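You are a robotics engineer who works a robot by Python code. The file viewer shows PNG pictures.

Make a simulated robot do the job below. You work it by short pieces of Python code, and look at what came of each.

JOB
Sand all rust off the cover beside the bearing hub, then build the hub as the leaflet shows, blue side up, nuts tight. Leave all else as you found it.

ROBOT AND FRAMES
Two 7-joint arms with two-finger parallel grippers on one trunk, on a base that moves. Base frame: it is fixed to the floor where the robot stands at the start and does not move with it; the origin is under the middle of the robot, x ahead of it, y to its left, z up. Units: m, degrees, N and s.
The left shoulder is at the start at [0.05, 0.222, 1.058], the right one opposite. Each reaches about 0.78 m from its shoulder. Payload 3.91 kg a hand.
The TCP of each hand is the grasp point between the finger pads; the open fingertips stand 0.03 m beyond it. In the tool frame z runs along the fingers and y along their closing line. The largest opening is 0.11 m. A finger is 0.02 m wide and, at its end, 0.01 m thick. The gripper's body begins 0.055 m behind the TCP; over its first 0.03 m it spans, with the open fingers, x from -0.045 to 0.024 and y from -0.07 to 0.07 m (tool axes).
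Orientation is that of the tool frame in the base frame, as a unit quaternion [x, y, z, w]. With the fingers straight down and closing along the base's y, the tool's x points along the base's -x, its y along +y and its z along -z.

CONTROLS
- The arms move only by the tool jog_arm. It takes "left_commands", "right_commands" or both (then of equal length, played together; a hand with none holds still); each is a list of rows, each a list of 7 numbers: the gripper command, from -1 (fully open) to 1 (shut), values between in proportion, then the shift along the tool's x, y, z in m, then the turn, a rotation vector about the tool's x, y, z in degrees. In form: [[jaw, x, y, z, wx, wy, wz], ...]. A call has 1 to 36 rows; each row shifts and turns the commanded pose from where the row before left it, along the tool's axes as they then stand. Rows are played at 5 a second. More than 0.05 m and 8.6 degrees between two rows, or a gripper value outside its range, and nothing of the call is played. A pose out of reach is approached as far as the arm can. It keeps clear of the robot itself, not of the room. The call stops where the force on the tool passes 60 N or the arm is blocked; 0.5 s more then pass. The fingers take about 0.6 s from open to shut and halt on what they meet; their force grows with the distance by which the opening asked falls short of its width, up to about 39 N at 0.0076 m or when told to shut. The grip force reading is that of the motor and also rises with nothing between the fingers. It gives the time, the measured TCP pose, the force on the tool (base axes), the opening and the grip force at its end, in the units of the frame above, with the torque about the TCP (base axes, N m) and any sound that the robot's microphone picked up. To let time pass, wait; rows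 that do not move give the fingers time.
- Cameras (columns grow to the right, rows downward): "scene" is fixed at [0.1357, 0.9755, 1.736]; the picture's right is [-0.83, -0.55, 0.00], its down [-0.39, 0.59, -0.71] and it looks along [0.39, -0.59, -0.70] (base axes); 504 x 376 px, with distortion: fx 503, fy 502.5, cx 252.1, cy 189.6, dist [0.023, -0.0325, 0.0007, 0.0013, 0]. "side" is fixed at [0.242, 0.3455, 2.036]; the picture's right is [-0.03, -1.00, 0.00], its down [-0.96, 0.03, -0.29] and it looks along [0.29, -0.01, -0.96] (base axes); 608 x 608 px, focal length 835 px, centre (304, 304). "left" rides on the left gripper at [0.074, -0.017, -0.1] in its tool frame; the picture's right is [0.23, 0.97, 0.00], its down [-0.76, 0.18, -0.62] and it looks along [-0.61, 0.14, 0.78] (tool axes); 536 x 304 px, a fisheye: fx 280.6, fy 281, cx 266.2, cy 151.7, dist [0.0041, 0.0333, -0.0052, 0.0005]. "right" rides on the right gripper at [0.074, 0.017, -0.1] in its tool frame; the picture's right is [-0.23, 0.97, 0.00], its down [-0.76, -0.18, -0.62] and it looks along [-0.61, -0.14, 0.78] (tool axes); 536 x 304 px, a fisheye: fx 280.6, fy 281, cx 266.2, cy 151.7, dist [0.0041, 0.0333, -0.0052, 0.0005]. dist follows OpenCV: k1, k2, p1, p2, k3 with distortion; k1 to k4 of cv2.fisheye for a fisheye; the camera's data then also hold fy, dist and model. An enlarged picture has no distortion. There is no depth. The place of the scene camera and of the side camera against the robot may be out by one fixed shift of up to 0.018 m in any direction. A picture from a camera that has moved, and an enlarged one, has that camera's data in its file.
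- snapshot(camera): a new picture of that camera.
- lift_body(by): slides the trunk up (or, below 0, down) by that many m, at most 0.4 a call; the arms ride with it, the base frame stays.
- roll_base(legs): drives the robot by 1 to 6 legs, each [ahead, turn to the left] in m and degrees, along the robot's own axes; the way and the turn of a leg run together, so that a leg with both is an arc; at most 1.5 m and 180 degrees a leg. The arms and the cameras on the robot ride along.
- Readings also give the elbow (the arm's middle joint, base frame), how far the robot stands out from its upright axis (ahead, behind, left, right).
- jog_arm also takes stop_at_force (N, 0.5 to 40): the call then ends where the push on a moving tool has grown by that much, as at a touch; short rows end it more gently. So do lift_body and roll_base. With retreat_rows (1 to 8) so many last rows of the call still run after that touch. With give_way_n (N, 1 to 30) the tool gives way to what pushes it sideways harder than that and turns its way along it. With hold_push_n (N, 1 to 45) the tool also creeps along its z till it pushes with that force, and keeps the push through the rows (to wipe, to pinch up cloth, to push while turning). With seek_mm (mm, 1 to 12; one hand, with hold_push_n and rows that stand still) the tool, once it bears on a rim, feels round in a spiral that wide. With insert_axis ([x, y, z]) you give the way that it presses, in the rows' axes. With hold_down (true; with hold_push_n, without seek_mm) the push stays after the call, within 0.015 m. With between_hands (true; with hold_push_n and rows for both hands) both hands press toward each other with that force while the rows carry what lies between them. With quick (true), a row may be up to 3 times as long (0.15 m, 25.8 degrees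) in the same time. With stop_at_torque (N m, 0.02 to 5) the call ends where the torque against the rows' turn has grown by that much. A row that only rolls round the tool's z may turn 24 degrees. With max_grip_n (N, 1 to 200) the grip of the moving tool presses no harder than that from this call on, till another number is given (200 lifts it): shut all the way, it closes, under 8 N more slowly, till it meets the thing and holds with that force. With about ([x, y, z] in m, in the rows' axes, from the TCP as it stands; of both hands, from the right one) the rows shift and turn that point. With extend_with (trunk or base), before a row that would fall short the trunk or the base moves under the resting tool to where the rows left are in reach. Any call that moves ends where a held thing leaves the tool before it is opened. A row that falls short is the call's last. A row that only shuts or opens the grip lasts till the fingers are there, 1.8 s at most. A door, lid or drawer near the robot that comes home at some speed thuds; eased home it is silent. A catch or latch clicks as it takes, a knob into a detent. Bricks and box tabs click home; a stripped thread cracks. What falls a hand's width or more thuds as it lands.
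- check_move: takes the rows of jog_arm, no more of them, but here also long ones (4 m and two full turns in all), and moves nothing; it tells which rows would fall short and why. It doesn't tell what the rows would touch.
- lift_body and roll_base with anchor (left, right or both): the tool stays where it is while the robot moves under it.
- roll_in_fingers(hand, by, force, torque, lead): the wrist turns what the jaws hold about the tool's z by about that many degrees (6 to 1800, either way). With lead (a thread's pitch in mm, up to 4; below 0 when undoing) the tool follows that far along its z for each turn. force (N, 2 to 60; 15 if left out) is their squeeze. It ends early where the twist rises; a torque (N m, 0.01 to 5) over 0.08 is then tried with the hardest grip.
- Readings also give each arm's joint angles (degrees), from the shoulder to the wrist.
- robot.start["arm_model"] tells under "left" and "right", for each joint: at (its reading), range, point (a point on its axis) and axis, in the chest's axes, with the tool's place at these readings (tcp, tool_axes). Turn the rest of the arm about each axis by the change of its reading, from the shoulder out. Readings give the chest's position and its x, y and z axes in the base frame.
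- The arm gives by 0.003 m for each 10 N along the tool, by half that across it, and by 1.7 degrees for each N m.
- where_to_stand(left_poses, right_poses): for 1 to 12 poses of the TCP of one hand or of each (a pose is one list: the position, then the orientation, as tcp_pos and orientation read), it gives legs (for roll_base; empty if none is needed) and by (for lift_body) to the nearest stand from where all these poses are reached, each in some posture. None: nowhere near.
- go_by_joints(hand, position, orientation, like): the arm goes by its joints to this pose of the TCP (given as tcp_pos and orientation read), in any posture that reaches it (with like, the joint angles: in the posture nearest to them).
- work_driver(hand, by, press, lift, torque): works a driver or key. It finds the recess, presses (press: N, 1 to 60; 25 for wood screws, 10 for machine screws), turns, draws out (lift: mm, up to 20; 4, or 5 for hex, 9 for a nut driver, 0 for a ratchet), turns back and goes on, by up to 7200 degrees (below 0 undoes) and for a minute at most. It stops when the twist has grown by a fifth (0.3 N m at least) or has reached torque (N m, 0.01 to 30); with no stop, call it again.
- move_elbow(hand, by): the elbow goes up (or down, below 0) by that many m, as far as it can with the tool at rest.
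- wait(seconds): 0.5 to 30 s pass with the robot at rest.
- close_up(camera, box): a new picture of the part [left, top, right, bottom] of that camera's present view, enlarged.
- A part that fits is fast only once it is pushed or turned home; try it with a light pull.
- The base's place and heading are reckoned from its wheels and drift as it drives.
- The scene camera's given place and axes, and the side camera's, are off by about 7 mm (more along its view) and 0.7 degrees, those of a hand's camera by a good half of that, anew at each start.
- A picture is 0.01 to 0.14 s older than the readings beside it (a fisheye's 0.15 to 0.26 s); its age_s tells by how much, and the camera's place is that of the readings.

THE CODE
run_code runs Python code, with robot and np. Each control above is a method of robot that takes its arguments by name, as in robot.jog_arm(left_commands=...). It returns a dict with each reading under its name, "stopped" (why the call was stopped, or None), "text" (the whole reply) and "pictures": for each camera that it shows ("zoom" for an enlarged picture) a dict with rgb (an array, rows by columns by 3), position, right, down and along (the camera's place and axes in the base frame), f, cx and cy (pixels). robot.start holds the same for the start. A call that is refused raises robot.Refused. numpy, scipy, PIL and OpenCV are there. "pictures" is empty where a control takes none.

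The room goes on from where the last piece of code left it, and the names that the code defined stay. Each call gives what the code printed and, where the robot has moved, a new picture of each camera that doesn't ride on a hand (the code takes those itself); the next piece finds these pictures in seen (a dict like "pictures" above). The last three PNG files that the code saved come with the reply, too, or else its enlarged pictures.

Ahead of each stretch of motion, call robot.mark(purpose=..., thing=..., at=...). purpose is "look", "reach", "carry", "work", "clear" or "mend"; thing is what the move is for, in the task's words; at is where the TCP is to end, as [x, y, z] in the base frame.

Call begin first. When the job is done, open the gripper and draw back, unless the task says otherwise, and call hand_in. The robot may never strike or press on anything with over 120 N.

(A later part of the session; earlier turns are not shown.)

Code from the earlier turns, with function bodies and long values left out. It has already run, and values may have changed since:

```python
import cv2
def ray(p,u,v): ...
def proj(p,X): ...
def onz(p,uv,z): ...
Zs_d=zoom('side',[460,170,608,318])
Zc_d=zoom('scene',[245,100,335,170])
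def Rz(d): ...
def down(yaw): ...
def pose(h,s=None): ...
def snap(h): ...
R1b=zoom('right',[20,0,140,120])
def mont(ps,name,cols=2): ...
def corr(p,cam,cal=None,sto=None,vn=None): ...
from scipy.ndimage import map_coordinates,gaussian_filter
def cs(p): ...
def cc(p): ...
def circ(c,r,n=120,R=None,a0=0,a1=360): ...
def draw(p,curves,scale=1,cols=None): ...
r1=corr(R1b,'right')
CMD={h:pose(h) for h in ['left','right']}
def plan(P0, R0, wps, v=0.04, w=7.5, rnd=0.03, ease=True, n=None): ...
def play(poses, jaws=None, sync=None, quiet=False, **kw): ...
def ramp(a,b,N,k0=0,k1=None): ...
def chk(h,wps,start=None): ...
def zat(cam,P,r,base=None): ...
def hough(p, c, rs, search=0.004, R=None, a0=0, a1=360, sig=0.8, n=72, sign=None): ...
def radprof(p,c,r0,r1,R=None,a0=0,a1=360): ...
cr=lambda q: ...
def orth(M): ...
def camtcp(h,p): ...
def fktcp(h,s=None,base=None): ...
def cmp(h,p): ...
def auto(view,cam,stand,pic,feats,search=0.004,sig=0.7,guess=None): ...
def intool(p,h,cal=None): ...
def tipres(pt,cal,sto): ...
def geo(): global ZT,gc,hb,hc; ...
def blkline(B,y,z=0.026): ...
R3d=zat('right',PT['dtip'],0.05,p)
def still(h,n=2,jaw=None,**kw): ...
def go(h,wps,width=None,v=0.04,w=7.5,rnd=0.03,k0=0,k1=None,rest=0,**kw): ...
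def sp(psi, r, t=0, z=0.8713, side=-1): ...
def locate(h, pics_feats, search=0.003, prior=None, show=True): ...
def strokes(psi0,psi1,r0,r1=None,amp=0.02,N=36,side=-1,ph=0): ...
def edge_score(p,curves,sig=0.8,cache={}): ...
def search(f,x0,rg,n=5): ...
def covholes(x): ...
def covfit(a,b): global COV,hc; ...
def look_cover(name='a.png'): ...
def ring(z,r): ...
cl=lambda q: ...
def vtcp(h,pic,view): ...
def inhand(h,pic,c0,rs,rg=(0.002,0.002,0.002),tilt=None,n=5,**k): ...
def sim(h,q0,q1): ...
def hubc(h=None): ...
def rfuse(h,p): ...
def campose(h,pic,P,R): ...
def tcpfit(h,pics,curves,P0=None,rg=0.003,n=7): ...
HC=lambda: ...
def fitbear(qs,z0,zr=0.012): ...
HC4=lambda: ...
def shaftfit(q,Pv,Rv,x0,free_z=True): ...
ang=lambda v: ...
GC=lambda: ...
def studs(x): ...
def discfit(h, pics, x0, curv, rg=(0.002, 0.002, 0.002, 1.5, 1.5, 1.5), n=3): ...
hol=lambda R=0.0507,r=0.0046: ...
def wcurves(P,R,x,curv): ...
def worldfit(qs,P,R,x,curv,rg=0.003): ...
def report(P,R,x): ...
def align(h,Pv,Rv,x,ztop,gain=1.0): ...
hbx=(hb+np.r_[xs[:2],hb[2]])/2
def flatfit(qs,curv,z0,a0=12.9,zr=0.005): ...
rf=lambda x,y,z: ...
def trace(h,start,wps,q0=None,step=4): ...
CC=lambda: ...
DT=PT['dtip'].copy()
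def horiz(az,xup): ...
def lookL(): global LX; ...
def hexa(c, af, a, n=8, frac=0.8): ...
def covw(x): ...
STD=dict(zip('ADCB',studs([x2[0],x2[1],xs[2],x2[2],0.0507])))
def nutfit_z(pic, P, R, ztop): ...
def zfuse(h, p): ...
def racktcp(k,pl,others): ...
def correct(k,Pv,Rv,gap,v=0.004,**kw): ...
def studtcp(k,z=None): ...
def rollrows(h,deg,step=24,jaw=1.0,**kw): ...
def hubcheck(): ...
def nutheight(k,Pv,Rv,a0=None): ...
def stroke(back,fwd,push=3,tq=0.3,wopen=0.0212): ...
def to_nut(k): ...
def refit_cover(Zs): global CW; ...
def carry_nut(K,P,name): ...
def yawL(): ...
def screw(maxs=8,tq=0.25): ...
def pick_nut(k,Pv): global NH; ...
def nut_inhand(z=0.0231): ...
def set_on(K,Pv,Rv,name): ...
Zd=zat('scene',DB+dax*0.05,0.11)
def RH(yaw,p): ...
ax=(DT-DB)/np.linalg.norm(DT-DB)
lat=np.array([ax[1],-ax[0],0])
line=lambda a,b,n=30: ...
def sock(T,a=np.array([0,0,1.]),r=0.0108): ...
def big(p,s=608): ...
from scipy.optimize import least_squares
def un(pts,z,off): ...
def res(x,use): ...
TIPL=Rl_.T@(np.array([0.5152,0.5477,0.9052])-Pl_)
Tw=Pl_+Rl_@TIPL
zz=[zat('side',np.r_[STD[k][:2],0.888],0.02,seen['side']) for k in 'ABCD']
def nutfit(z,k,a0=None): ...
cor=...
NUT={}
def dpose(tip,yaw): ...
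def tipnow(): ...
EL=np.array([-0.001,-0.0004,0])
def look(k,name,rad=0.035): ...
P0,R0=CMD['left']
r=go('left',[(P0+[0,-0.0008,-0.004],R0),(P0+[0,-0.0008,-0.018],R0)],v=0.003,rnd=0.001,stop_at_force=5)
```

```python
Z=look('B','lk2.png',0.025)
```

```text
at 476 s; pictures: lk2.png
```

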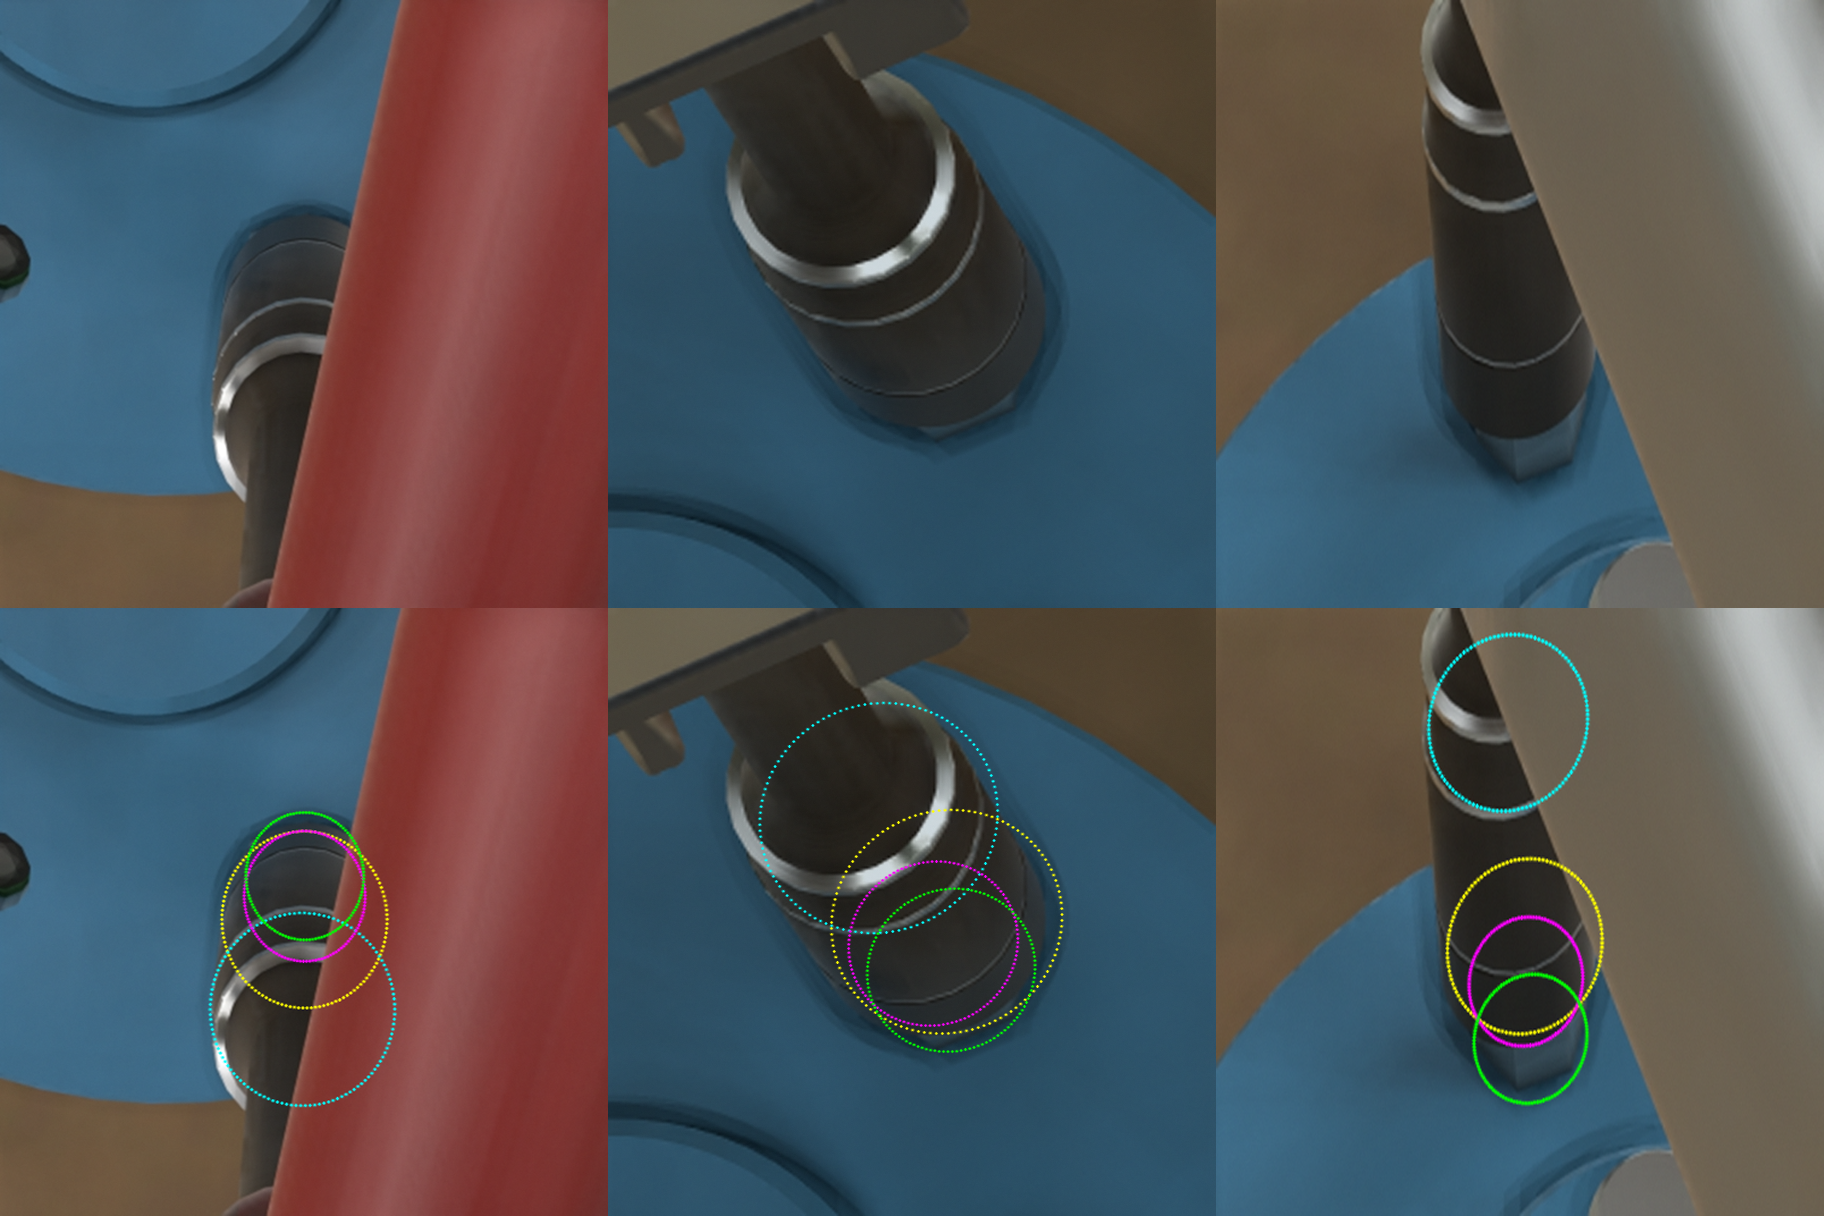

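```python
TIPL=np.array([0.0017,0.0003,0.1965])
P0,R0=CMD['left']
r=play({'left':[(P0+[-0.0012,0.0001,0.0003],R0)]*2});print(tipnow())
def turnrows(deg,step,**kw):
    P,R=CMD['left'];T=P+R@TIPL;n=int(np.ceil(abs(deg)/step-1e-6))
    ps_=[]
    for i in range(1,n+1):
        Ri=R@Rz(deg*i/n);ps_.append((T-Ri@TIPL,Ri))
    r=play({'left':ps_},**kw);CMD['left']=pose('left') if kw.get('hold_push_n') else CMD['left'];print(tipnow());return r
r=still('left',4,hold_push_n=4);CMD['left']=pose('left');print(tipnow())
```

```text
left at [0.5147 0.5454 1.0883] err mm [-0.4  1.6  1.2] deg [0. 0. 0.] F [0.8, 1.1, -1.7] T [-0.02, -0.02, 0.0] w 0.0172 38.6 q [95.0, 30.4, -81.7, 104.6, 96.8, -99.2, -26.5]
{"left joints allow a turn about the tool's z of": [140.0, -200.0], 'stops so far': '1, the hardest at 84 N'}
(array([0.5147, 0.5477, 0.8918]), np.float64(-66.01391431530857), array([0.12, 0.19]))
left at [0.5147 0.5454 1.0881] err mm [-0.4  1.6  1. ] deg [0. 0. 0.] F [0.3, 0.6, 2.4] T [-0.01, 0.04, 0.0] w 0.0172 39.2 q [94.9, 30.4, -81.7, 104.6, 96.7, -99.2, -26.5]
{'left_mean force': [-0.26, 0.24, 1.71], 'right_mean force': [-0.13, 0.18, -0.18], "left joints allow a turn about the tool's z of": [140.0, -200.0], 'stops so far': '1, the hardest at 84 N'}
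(array([0.5147, 0.5477, 0.8916]), np.float64(-66.01391431530857), array([0.12, 0.19]))
at 477 s; pictures: scene, side
```

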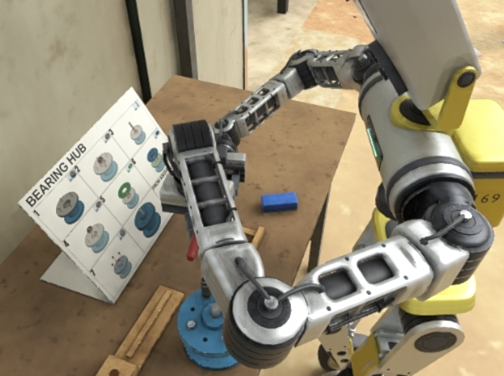

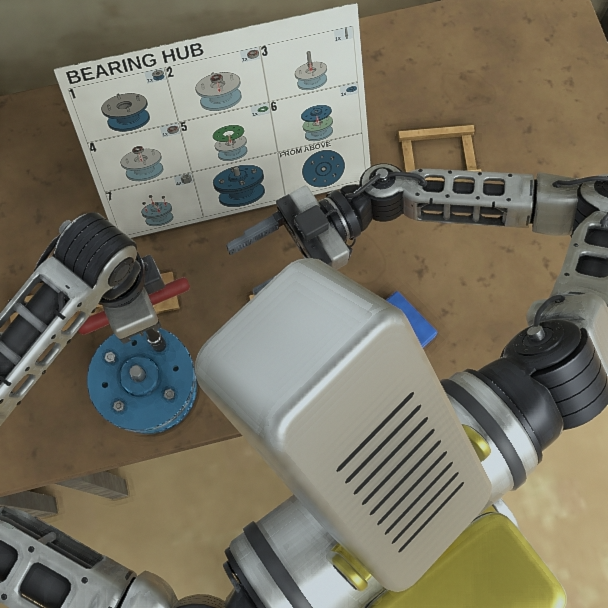

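```python
r=turnrows(36,3,hold_push_n=4,stop_at_torque=0.4)
Z=look('B','lk3.png',0.025)
```

```text
left at [0.5128 0.5441 1.0891] err mm [-0.8 -1.4  1. ] deg [-0.06 -0.21 -0.  ] F [-0.9, -0.1, 0.3] T [-0.11, 0.09, 0.02] w 0.0172 38.9 q [93.2, 30.3, -79.6, 105.2, 95.6, -100.7, -62.0]
{"left joints allow a turn about the tool's z of": [110.0, -230.0], 'stops so far': '1, the hardest at 84 N'}
(array([0.5146, 0.5461, 0.8926]), np.float64(-102.01749168909959), array([0.34, 0.13]))
at 480 s; pictures: scene, side, lk3.png
```

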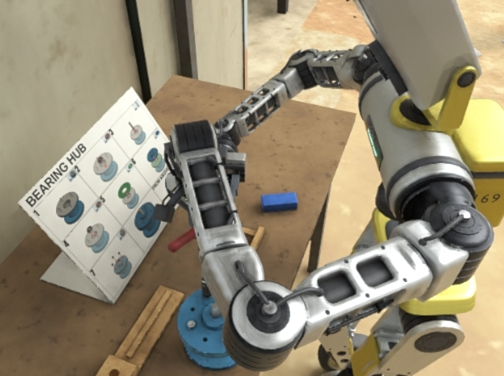

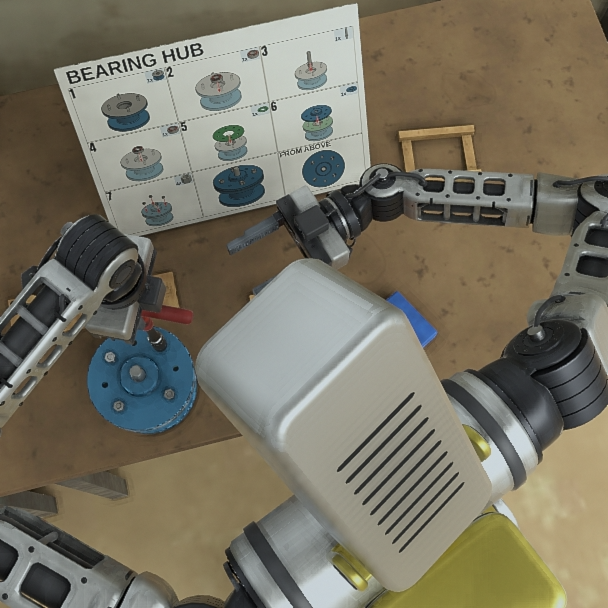

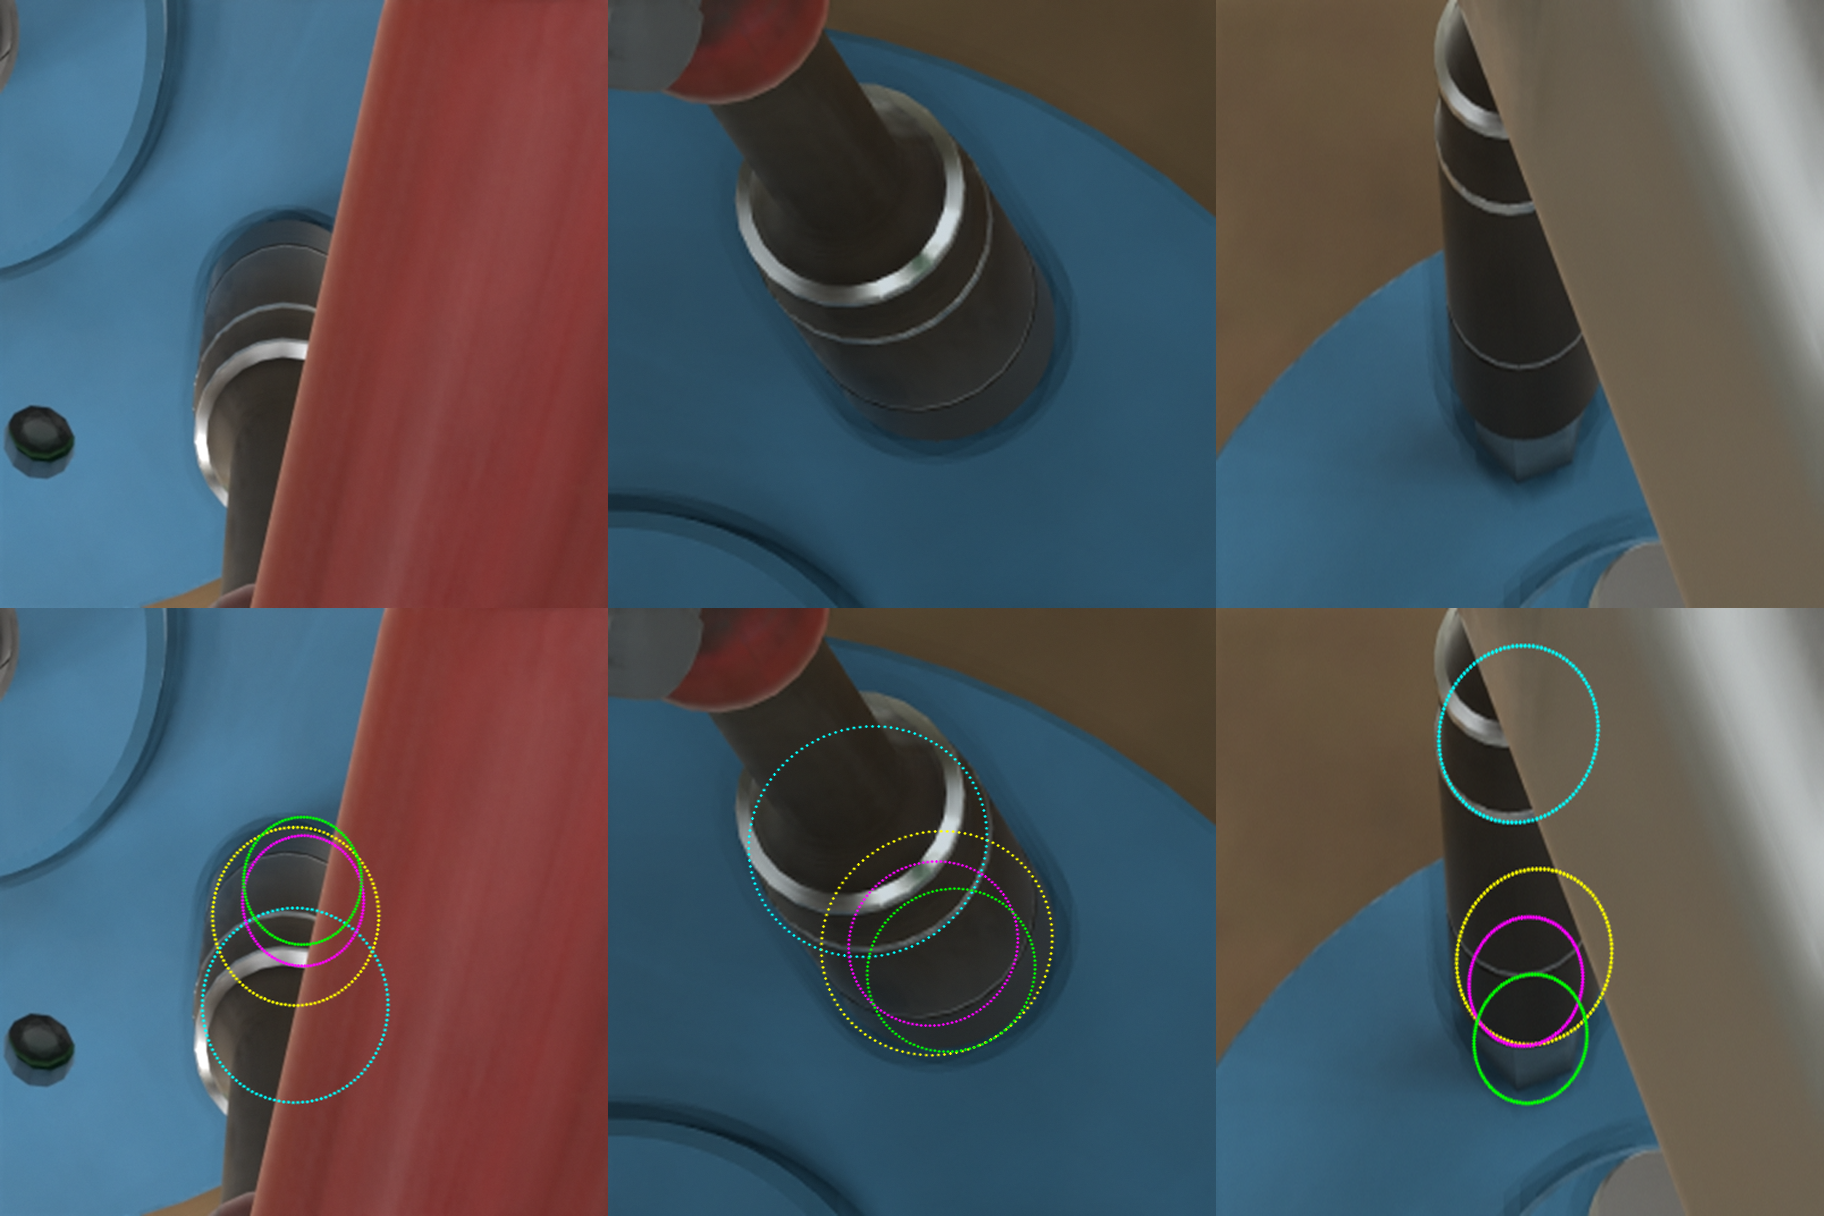

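```python
import os,glob
fs=sorted(glob.glob('*.png'),key=os.path.getmtime);print(os.getcwd(),len(fs));print([f for f in fs])
def sees(p,X):
    try:
        uv=proj(p,X)[0];H,W=p['rgb'].shape[:2];d=np.array(X)-np.array(p['position'])
        if 0<uv[0]<W and 0<uv[1]<H and d@np.array(p['along'])>0: return round(p['f']/np.linalg.norm(d)/1000,2),round(np.degrees(np.arccos(-d@ax/np.linalg.norm(d))))
    except Exception as e: pass
for k,v in list(globals().items()):
    L=[(k,v)] if isinstance(v,dict) and 'rgb' in v else ([(f'{k}[{i}]',u) for i,u in (enumerate(v) if isinstance(v,(list,tuple)) else v.items()) if isinstance(u,dict) and 'rgb' in u] if isinstance(v,(list,tuple,dict)) and k!='pics' else [])
    for nm,p in L:
        s=sees(p,DT)
        if s: print(nm,s)
```

```text
/workdir/runs/start0 19
['c.png', 'b.png', 'a.png', 'now_side.png', 'now_scene.png', 'drv_r.png', 'ov.png', 'drv_r2.png', 'ho.png', 'ov2.png', 'ho2.png', 'ov3.png', 'ov4.png', 'ov5.png', 'ov6.png', 'nuts.png', 'lk1.png', 'lk2.png', 'lk3.png']
seen[scene] (np.float64(0.35), 51)
seen[side] (np.float64(0.62), 78)
Zc_g (np.float64(1.47), 51)
Zs_d (np.float64(2.56), 78)
Zc_d (np.float64(1.9), 51)
PL (np.float64(0.51), 65)
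PR (np.float64(0.58), 99)
S0 (np.float64(0.62), 78)
C0 (np.float64(0.35), 51)
ps (np.float64(0.62), 78)
PR1 (np.float64(0.54), 53)
R1b (np.float64(1.23), 53)
r1 (np.float64(1.24), 53)
pl (np.float64(0.39), 39)
R3d (np.float64(2.74), 70)
Zd (np.float64(1.84), 51)
pc (np.float64(0.35), 51)
at 480 s; pictures: none, as the robot has not moved
```

```python
out=[]
for nm,p,c in [('Zc_d',Zc_d,cc),('Zd',Zd,cc),('R3d',R3d,cr),('R1b',R1b,cr),('r1',r1,cr),('Zs_d',Zs_d,cs)]:
    q=c(p);uv=proj(q,DT)[0];s=0.028*p['f']/np.linalg.norm(DT-np.array(p['position']))
    M=np.array([[300/s,0,300-uv[0]*300/s],[0,300/s,300-uv[1]*300/s]])
    im=cv2.warpAffine(np.asarray(p['rgb'],np.uint8),M,(600,600),flags=cv2.INTER_CUBIC)
    im=(255*np.clip(im/150.,0,1)**0.6).astype(np.uint8);out.append(im)
mont(out,'mouth.png',3)
```

```text
at 480 s; pictures: mouth.png
```

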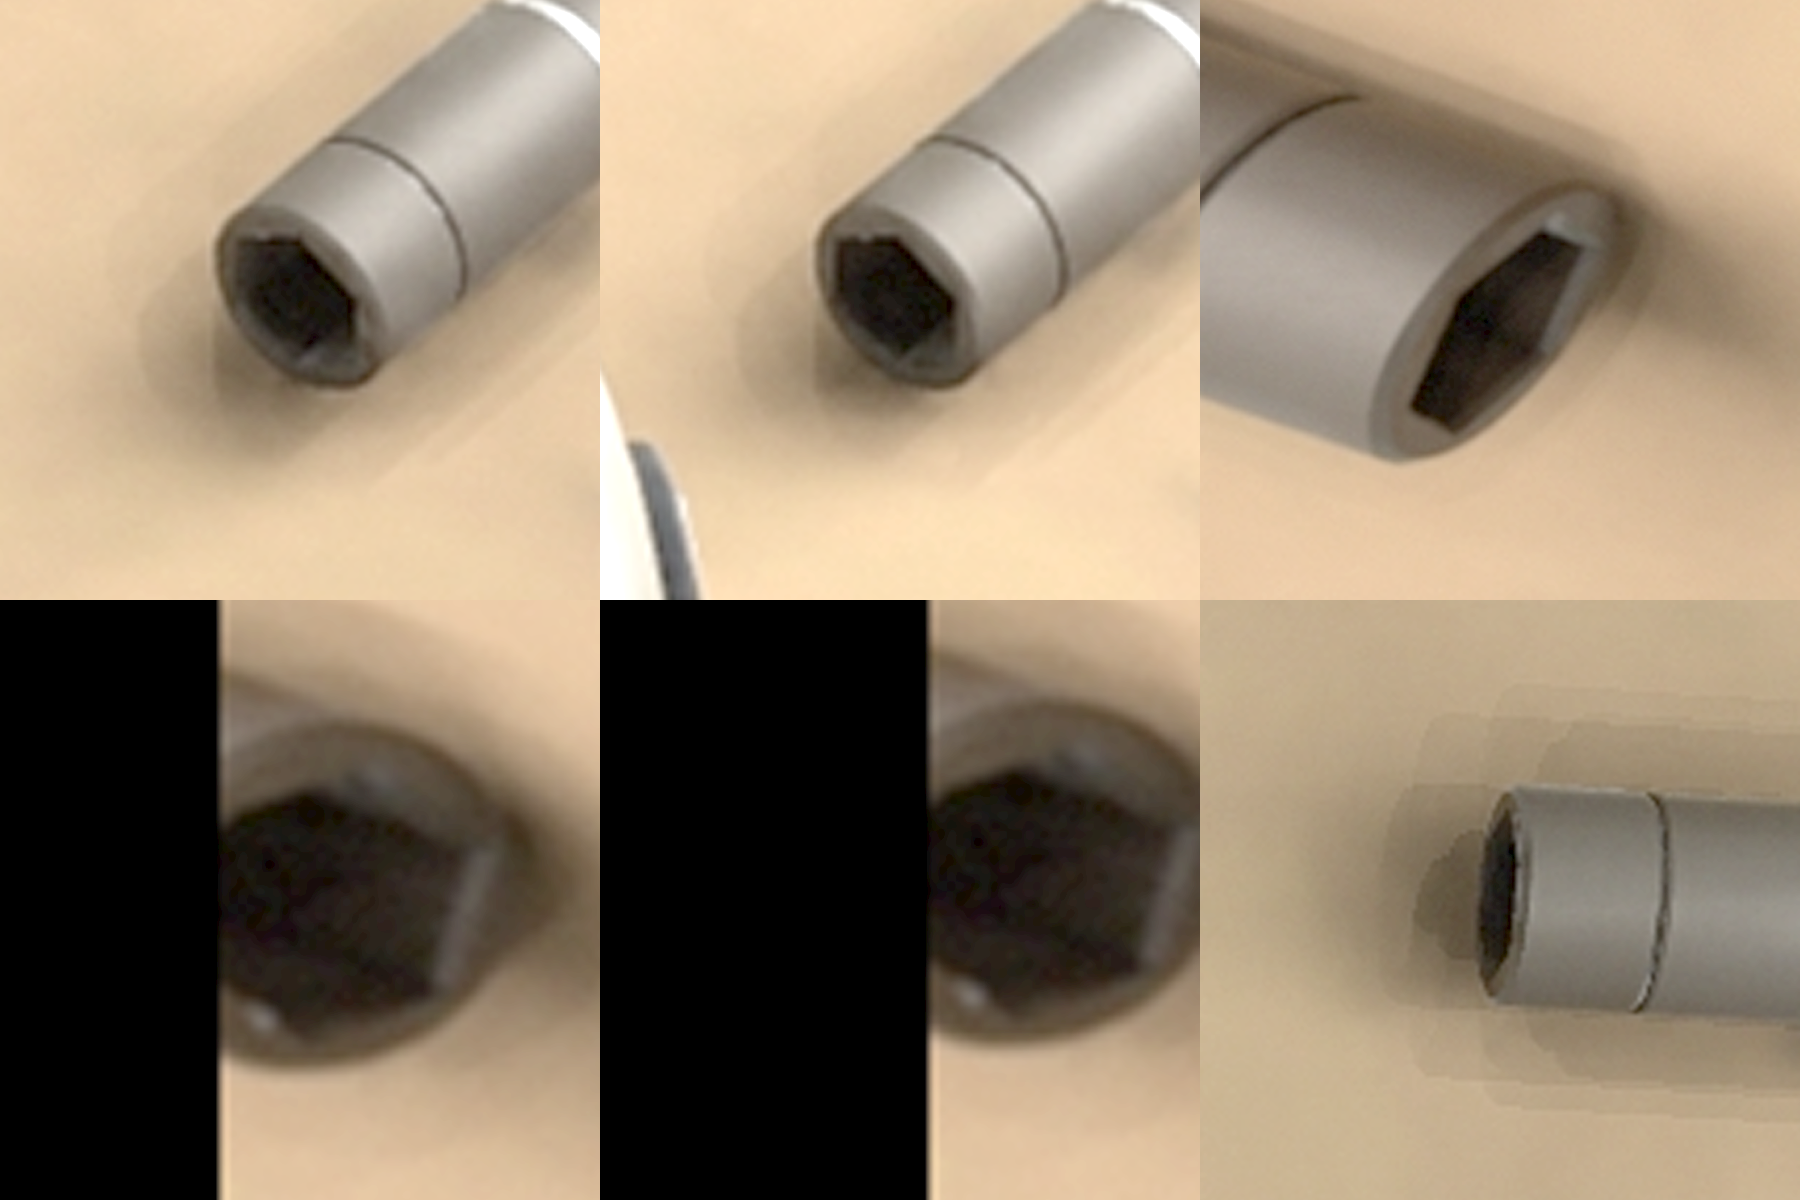

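```python
def backp(p,c,pts,off):
    q=c(p);uv=proj(q,DT)[0];s=0.028*p['f']/np.linalg.norm(DT-np.array(p['position']));o=[]
    for u,v in pts:
        w=uv+(np.array([u-off[0],v-off[1]])-300)*s/300
        oo,d=ray(q,*w);X=oo+d*((DT-oo)@ax)/(d@ax);o.append([(X-DT)@lat,X[2]-DT[2]])
    return np.array(o)*1000
for nm,p,c,pts,off in [('Zd',Zd,cc,[(896,236),(955,303),(950,345),(903,357),(833,283),(836,240)],(600,0)),('R3d',R3d,cr,[(1548,232),(1459,301),(1412,408),(1452,432),(1535,352),(1585,247)],(1200,0)),('r1',r1,cr,[(1025,768),(1175,830),(1142,965),(1000,1005)],(600,600))]:
    a=backp(p,c,pts,off);d=np.roll(a,-1,0)-a
    print(nm,np.round(a,1).tolist());print('  edge angles',np.round(np.degrees(np.arctan2(d[:,1],d[:,0]))%60,1),np.round(np.linalg.norm(d,axis=1),1))
```

```text
Zd [[0.7, 7.4], [-6.3, 3.0], [-6.0, -2.3], [-0.6, -6.7], [7.8, -2.1], [7.6, 3.3]]
  edge angles [32.  34.1 21.  28.7 32.  29.2] [8.3 5.4 6.9 9.6 5.4 8.1]
R3d [[-2.9, -4.0], [-3.3, 3.4], [3.5, 7.1], [9.6, 3.8], [8.7, -3.3], [1.9, -7.4]]
  edge angles [33.  28.3 31.4 22.5 31.4 24.3] [7.4 7.8 6.9 7.1 8.  5.9]
r1 [[-4.9, -8.0], [1.4, -14.5], [8.4, -10.7], [7.8, -3.1]]
  edge angles [14.2 28.2 35.  21.1] [ 9.1  8.   7.7 13.6]
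at 480 s; pictures: none, as the robot has not moved
```

```python
P,R=CMD['left'];T=P+R@TIPL;Rn=R@Rz(-6.0)
r=play({'left':[(T+[0,0,0.002]-R@TIPL,R),(T+[-0.0002,0.0004,0.0025]-Rn@TIPL,Rn)]+[(T+[-0.0002,0.0004,0.0025]-Rn@TIPL,Rn)]*2});print(tipnow())
def ringfit(k,cams=('side','scene','left'),name='rf.png',rad=0.025):
    Tw,_,_=tipnow();Q=np.r_[NUT[k][:2],0.905];ims=[];Zs={}
    for c in cams:
        p=snap(c);z=zat(c,Q,rad if c!='left' else 0.03,p);Zs[c]=corr(z,c)
    return Zs
Zs_=ringfit('B')
mont([big(Zs_[c],700) for c in Zs_],'rf.png',3)
```

```text
left at [0.5132 0.5465 1.089 ] err mm [ 0.4  2.1 -2.6] deg [-0.06  0.09  0.1 ] F [0.7, -0.5, -2.1] T [-0.01, -0.01, 0.0] w 0.0172 39.0 q [93.3, 30.4, -79.5, 104.9, 95.8, -100.9, -56.3]
{'left_mean force': [-0.29, 0.14, -2.22], 'right_mean force': [0.26, -0.09, -0.04], "left joints allow a turn about the tool's z of": [110.0, -230.0], 'stops so far': '1, the hardest at 84 N'}
(array([0.5145, 0.5484, 0.8925]), np.float64(-95.91470528398186), array([0.25, 0.07]))
at 481 s; pictures: scene, side
```

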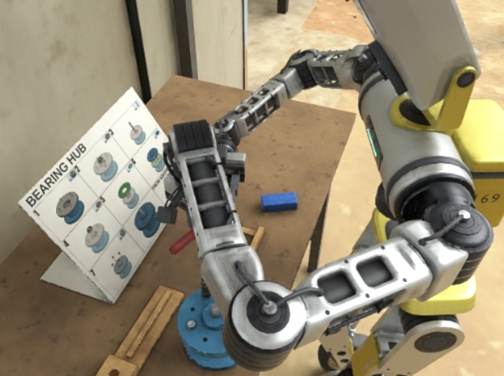

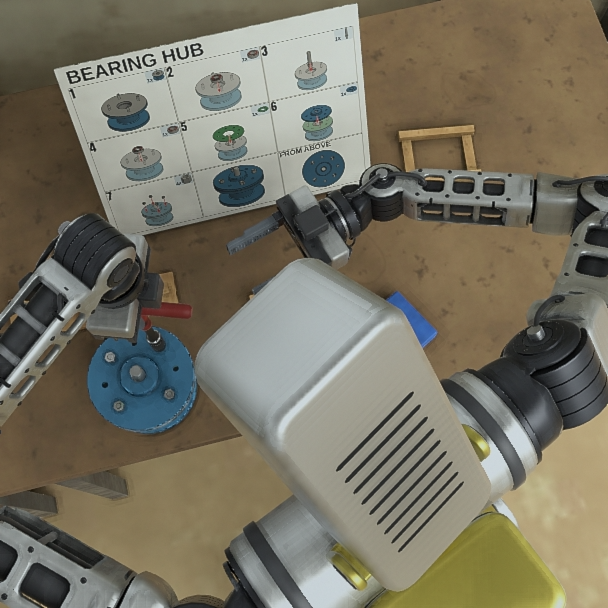

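View /workdir/runs/start0/rf.png

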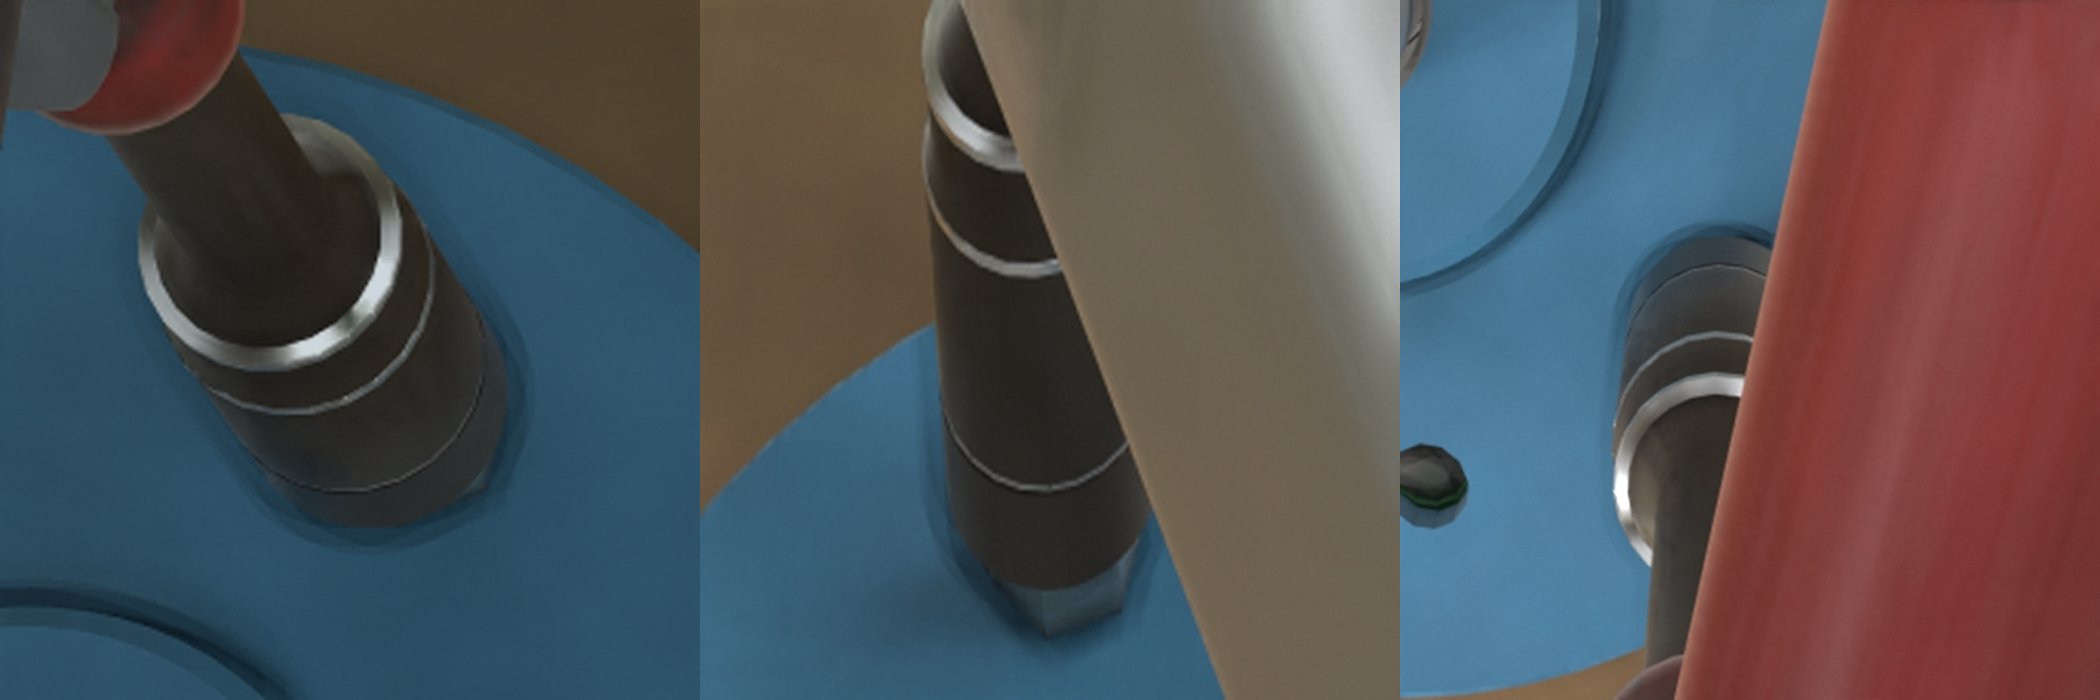

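```python
def ridge(p):
    g=np.asarray(p['rgb'],float)[...,0];s=p['f']/np.linalg.norm(np.array(p['position'])-np.r_[hbx[:2],0.9])/1000
    return np.sqrt(np.clip(gaussian_filter(g,0.18*s)-gaussian_filter(g,0.7*s),0,None))
def arcs(p,T,hs=(0.0113,0.0375),rr=0.0102,span=65):
    a=pose('left')[1][:,2];d=np.array(p['position'])-T;az=np.degrees(np.arctan2(d[1],d[0]))
    return [circ(T-a*h,rr,40,None,az-span,az+span) for h in hs]
def sockfit(Zs,T0,cams,zfix=None,hs=(0.0113,0.0375),rr=0.0102):
    rg={c:ridge(Zs[c]) for c in cams}
    def f(x):
        T=np.r_[x[:2],x[2] if zfix is None else zfix];s=0
        for c in cams:
            uv=proj(Zs[c],np.vstack(arcs(Zs[c],T,hs,rr)));s+=np.minimum(map_coordinates(rg[c],uv[:,::-1].T,order=1),4).mean()
        return s
    if zfix is None: return search(f,T0,[0.003,0.003,0.003],11)
    x,s=search(f,T0[:2],[0.003,0.003],15);return np.r_[x,zfix],s
T0=tipnow()[0]
for cams in [('side','scene'),('side','left'),('side','scene','left')]:
    x,s=sockfit(Zs_,T0,cams);print(cams,np.round(x,4),round(s,2),'off',np.round((x[:2]-NUT['B'][:2])*1000,2))
for zf in (0.890,0.892):
    for c in Zs_:
        x,s=sockfit(Zs_,T0,(c,),zf);print(c,np.round(x,4),round(s,2),'off',np.round((x[:2]-NUT['B'][:2])*1000,2))
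x,s=sockfit(Zs_,T0,('side','scene'))
nb=NUT['B'];cn=lambda z:np.array([[nb[0]+0.0075*np.cos(np.radians(nb[2]+60*j)),nb[1]+0.0075*np.sin(np.radians(nb[2]+60*j)),z] for j in range(6)])
mont([big(draw(Zs_[c],arcs(Zs_[c],x)+[cn(0.8787),cn(0.8835)]),600) for c in Zs_],'rf2.png',3)
```

```text
('side', 'scene') [0.5151 0.5477 0.8937] 5.65 off [-0.45  0.64]
('side', 'left') [0.5153 0.5479 0.8927] 3.39 off [-0.18  0.82]
('side', 'scene', 'left') [0.5151 0.5478 0.8937] 6.26 off [-0.43  0.67]
side [0.516  0.5484 0.89  ] 2.71 off [0.47 1.28]
scene [0.5168 0.5459 0.89  ] 2.99 off [ 1.27 -1.19]
left [0.5129 0.5453 0.89  ] 2.23 off [-2.65 -1.85]
side [0.5155 0.5481 0.892 ] 2.69 off [-0.02  0.95]
scene [0.5159 0.5469 0.892 ] 2.99 off [ 0.34 -0.21]
left [0.5128 0.5457 0.892 ] 2.22 off [-2.74 -1.44]
at 481 s; pictures: rf2.png
```

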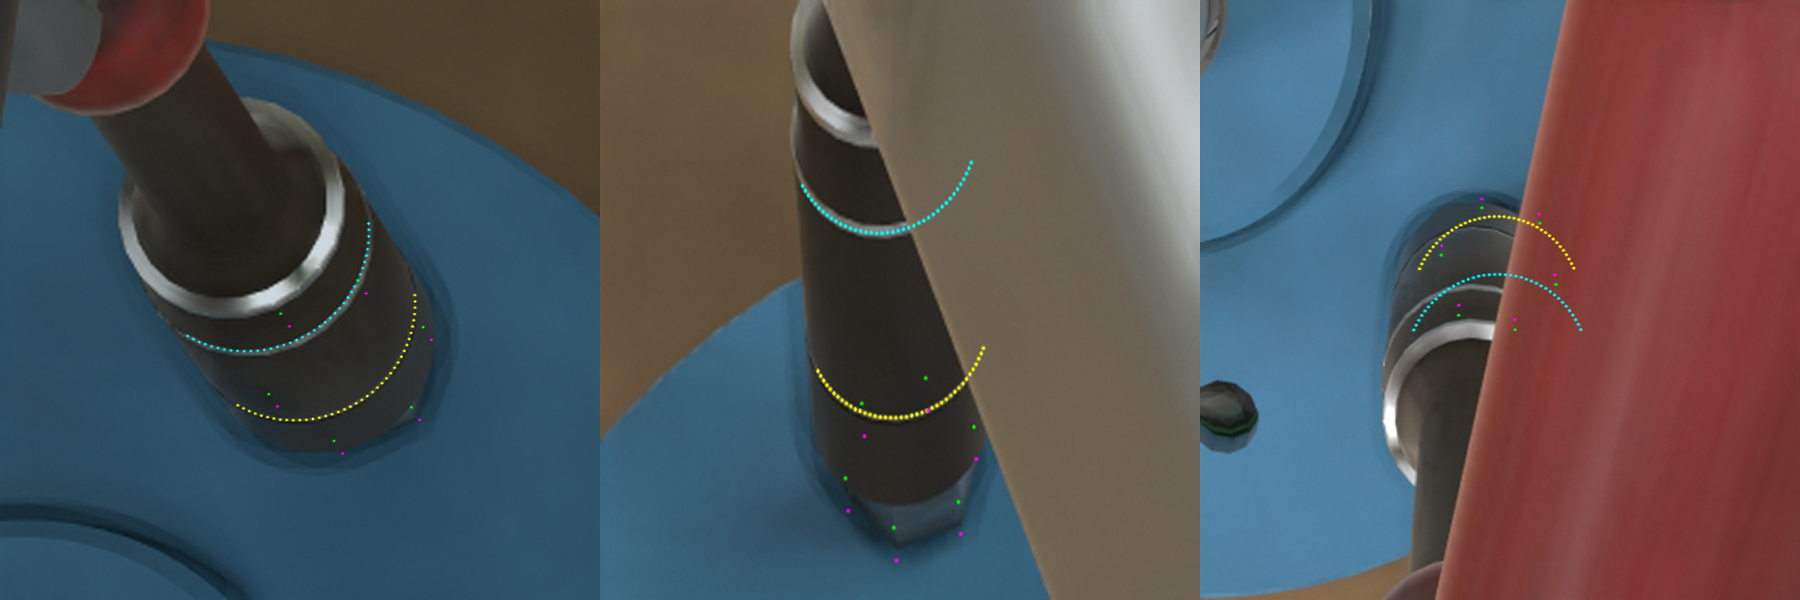

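```python
P0,R0=CMD['left']
r=play({'left':[(P0+[0.0001,-0.0007,0],R0)]*2},quiet=True)
r=still('left',6,hold_push_n=8);CMD['left']=pose('left');print(tipnow())
Zs_=ringfit('B',('side','scene'));x,s=sockfit(Zs_,tipnow()[0],('side','scene'));print(np.round(x,4),round(s,2),'off',np.round((x[:2]-NUT['B'][:2])*1000,2))
mont([big(Zs_[c],600) for c in Zs_],'rf3.png',2)
```

```text
{"left joints allow a turn about the tool's z of": [110.0, -230.0], 'stops so far': '1, the hardest at 84 N'}
left at [0.5146 0.5446 1.0887] err mm [ 1.7  0.9 -2.9] deg [0.02 0.01 0.1 ] F [0.0, 0.5, 5.7] T [0.06, 0.1, 0.02] w 0.0172 38.7 q [93.1, 30.2, -79.6, 105.1, 95.5, -100.7, -56.0]
{'left_mean force': [-0.5, 0.19, 4.74], 'right_mean force': [0.06, -0.28, -0.04], "left joints allow a turn about the tool's z of": [110.0, -230.0], 'stops so far': '1, the hardest at 84 N'}
(array([0.5162, 0.5468, 0.8922]), np.float64(-95.9144088046552), array([0.33, 0.15]))
[0.5153 0.5463 0.8923] 5.61 off [-0.27 -0.81]
at 483 s; pictures: scene, side, rf3.png
```

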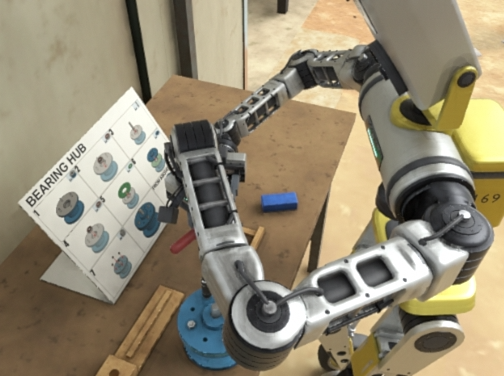

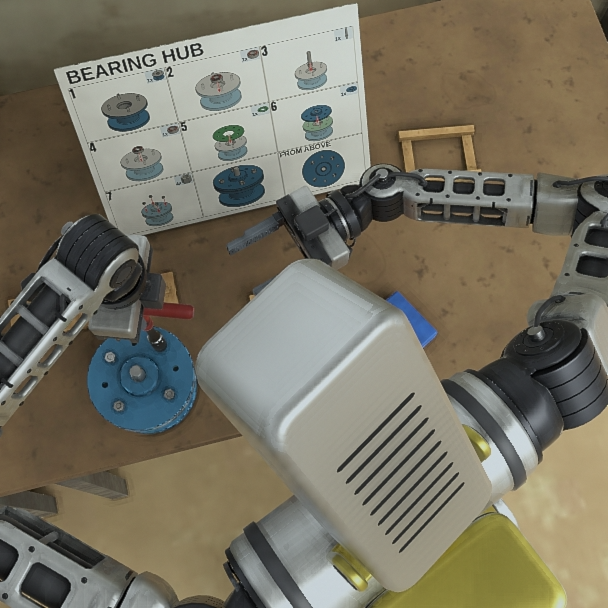

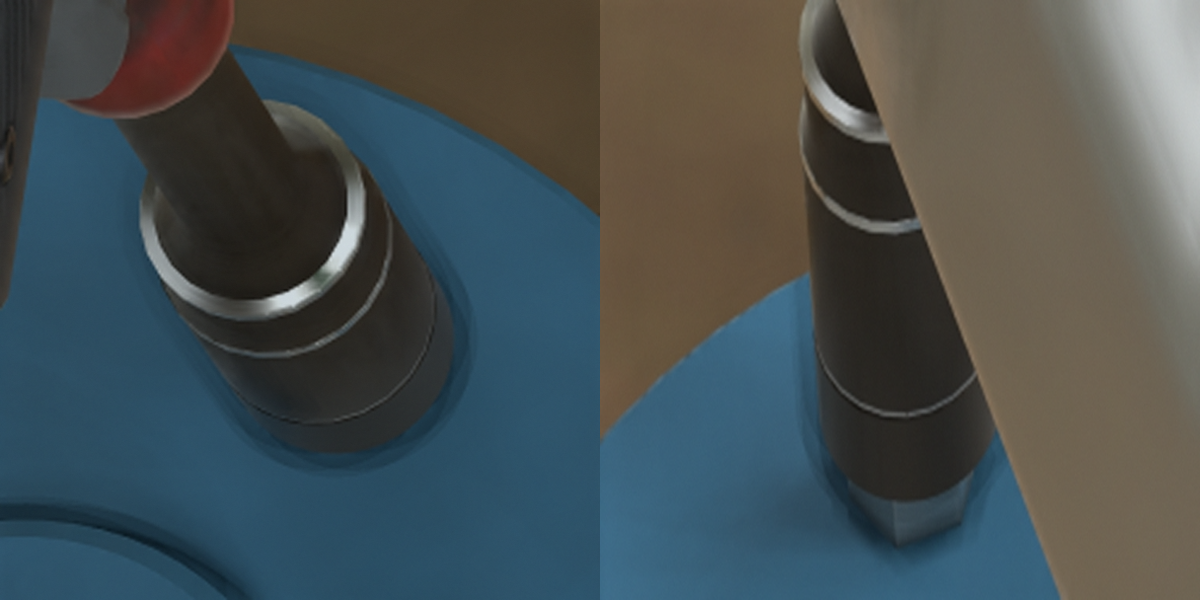

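```python
def wig(angs,shift=(0,0),**kw):
    P,R=CMD['left'];T=P+R@TIPL;ps_=[]
    for i,a in enumerate(angs):
        Ri=R@Rz(a);ps_.append((T+np.r_[shift,0]*min(1,(i+1)/2)-Ri@TIPL,Ri))
    r=play({'left':ps_},**kw);CMD['left']=pose('left');print(tipnow());return r
def where(k,name=None,cams=('side','scene')):
    Zs_=ringfit(k,cams);x,s=sockfit(Zs_,tipnow()[0],cams);print('vision tip',np.round(x,4),round(s,2),'off',np.round((x[:2]-NUT[k][:2])*1000,2))
    if name: mont([big(draw(Zs_[c],arcs(Zs_[c],x)),600) for c in Zs_],name,2)
    return x
r=wig([-2,-4,-6,-4,-2,0,2,4,6,4,2,0,0],shift=(0,0.0005),hold_push_n=8,stop_at_torque=0.4)
x=where('B','w1.png')
```

```text
left at [0.5137 0.5452 1.0781] err mm [ -0.9   0.1 -10.6] deg [-0.32  0.02  0.08] F [-0.6, 0.7, 5.8] T [-0.03, 0.11, -0.08] w 0.0172 38.7 q [91.5, 30.6, -79.6, 105.4, 94.3, -100.2, -56.4]
{"left joints allow a turn about the tool's z of": [110.0, -230.0], 'stops so far': '1, the hardest at 84 N'}
(array([0.5153, 0.5462, 0.8816]), np.float64(-95.8385604116663), array([ 0.32, -0.18]))
vision tip [0.515  0.547  0.8825] 5.78 off [-0.56 -0.06]
at 485 s; pictures: scene, side, w1.png
```

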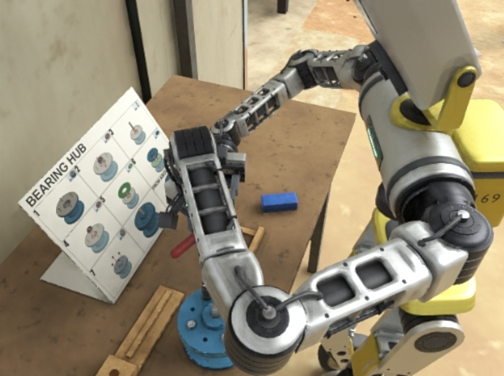

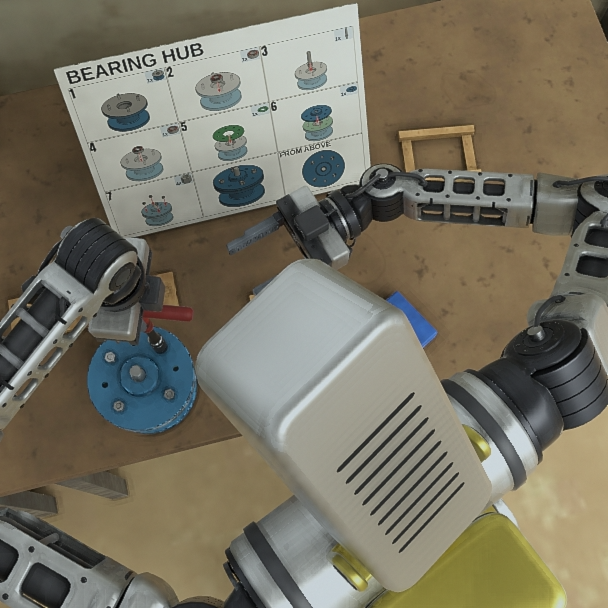

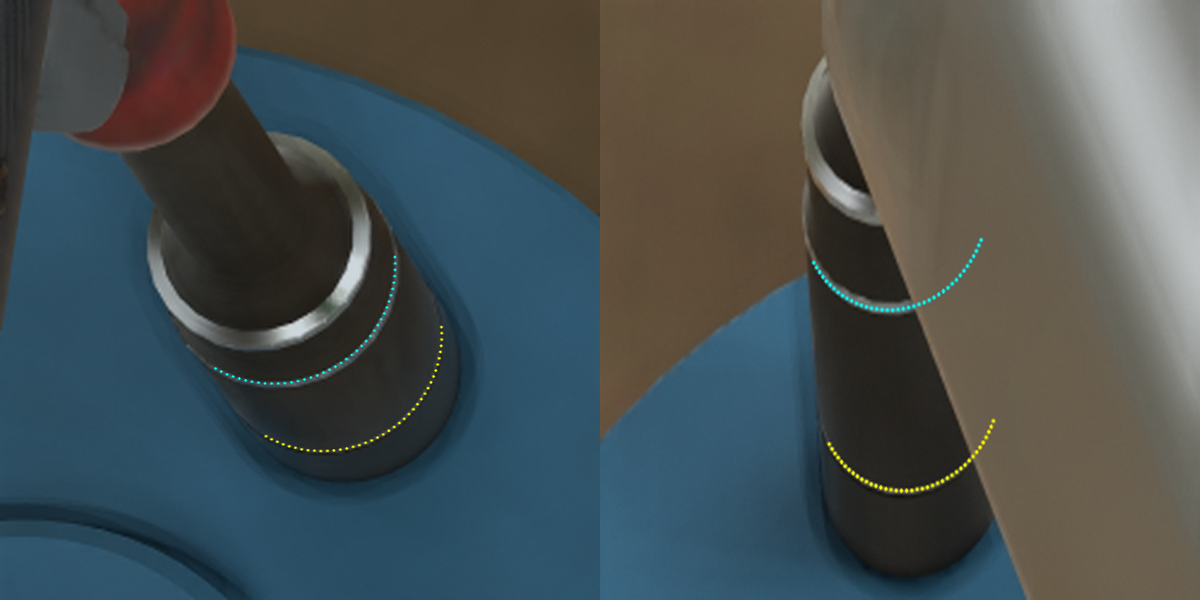

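```python
robot.mark(purpose='work',thing='nut (tighten with the nut driver)',at=[float(v) for v in pose('left')[0]])
r=turnrows(40,2,hold_push_n=8,stop_at_torque=0.8)
print(r['text'][-700:])
def hubz(name):
    ps=snap('side');zh=zat('side',np.r_[hbx[:2],0.88],0.095,ps);pl=snap('left')
    mont([draw(cs(zh),[circ(np.r_[NUT[k][:2],0.8887],0.0075) for k in 'ABCD']),pl],name,2);return zh
zh=hubz('h1.png')
```

```text
left at [0.5131 0.5464 1.0775] err mm [ 0.4  0.5 -0.6] deg [-0.06 -0.11 15.68] F [0.6, -0.4, -2.5] T [0.01, 0.02, 0.19] w 0.0173 38.5 q [90.6, 30.7, -78.4, 105.6, 93.5, -101.0, -80.6]
{"left joints allow a turn about the tool's z of": [90.0, -250.0], 'stops so far': '1, the hardest at 84 N', 'stopped in row 15 (left hand)': 'the torque grew by the amount asked; the commanded pose is now the measured one'}
STOPPED stopped in row 15 (left hand): the torque grew by the amount asked; the commanded pose is now the measured one
(array([0.5158, 0.5473, 0.881 ]), np.float64(-120.15450831214363), array([ 0.47, -0.13]))

right_contact_force: [-0.2, -0.4, 0.4]
right_ft_torque: [0.01, -0.01, 0.01]
right_gripper_width: 0.0597
right_grasp_force: 0.1
right_joint angles: [36.4, 57.0, -61.2, 107.6, -20.1, 39.5, 76.1]
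right_elbow: [0.6361, -0.0432, 1.0656]
left joints allow a turn about the tool's z of: [90.0, -250.0]
trunk travel left (down, up): [-0.446, 0.037]
robot x, y, heading: [0.2336, 0.2352, 35.6]
stands out: [0.493, 0.293, 0.419, 0.533]
chest position: [0.2328, 0.2366, 1.2034]
chest axes: [[0.813, 0.5822, -0.0002], [-0.5822, 0.813, 0.0], [0.0002, 0.0001, 1.0]]
stops so far: 1, the hardest at 84 N
stopped in row 15 (left hand): the torque grew by the amount asked; the commanded pose is now the measured one
at 491 s; pictures: scene, side, h1.png
```

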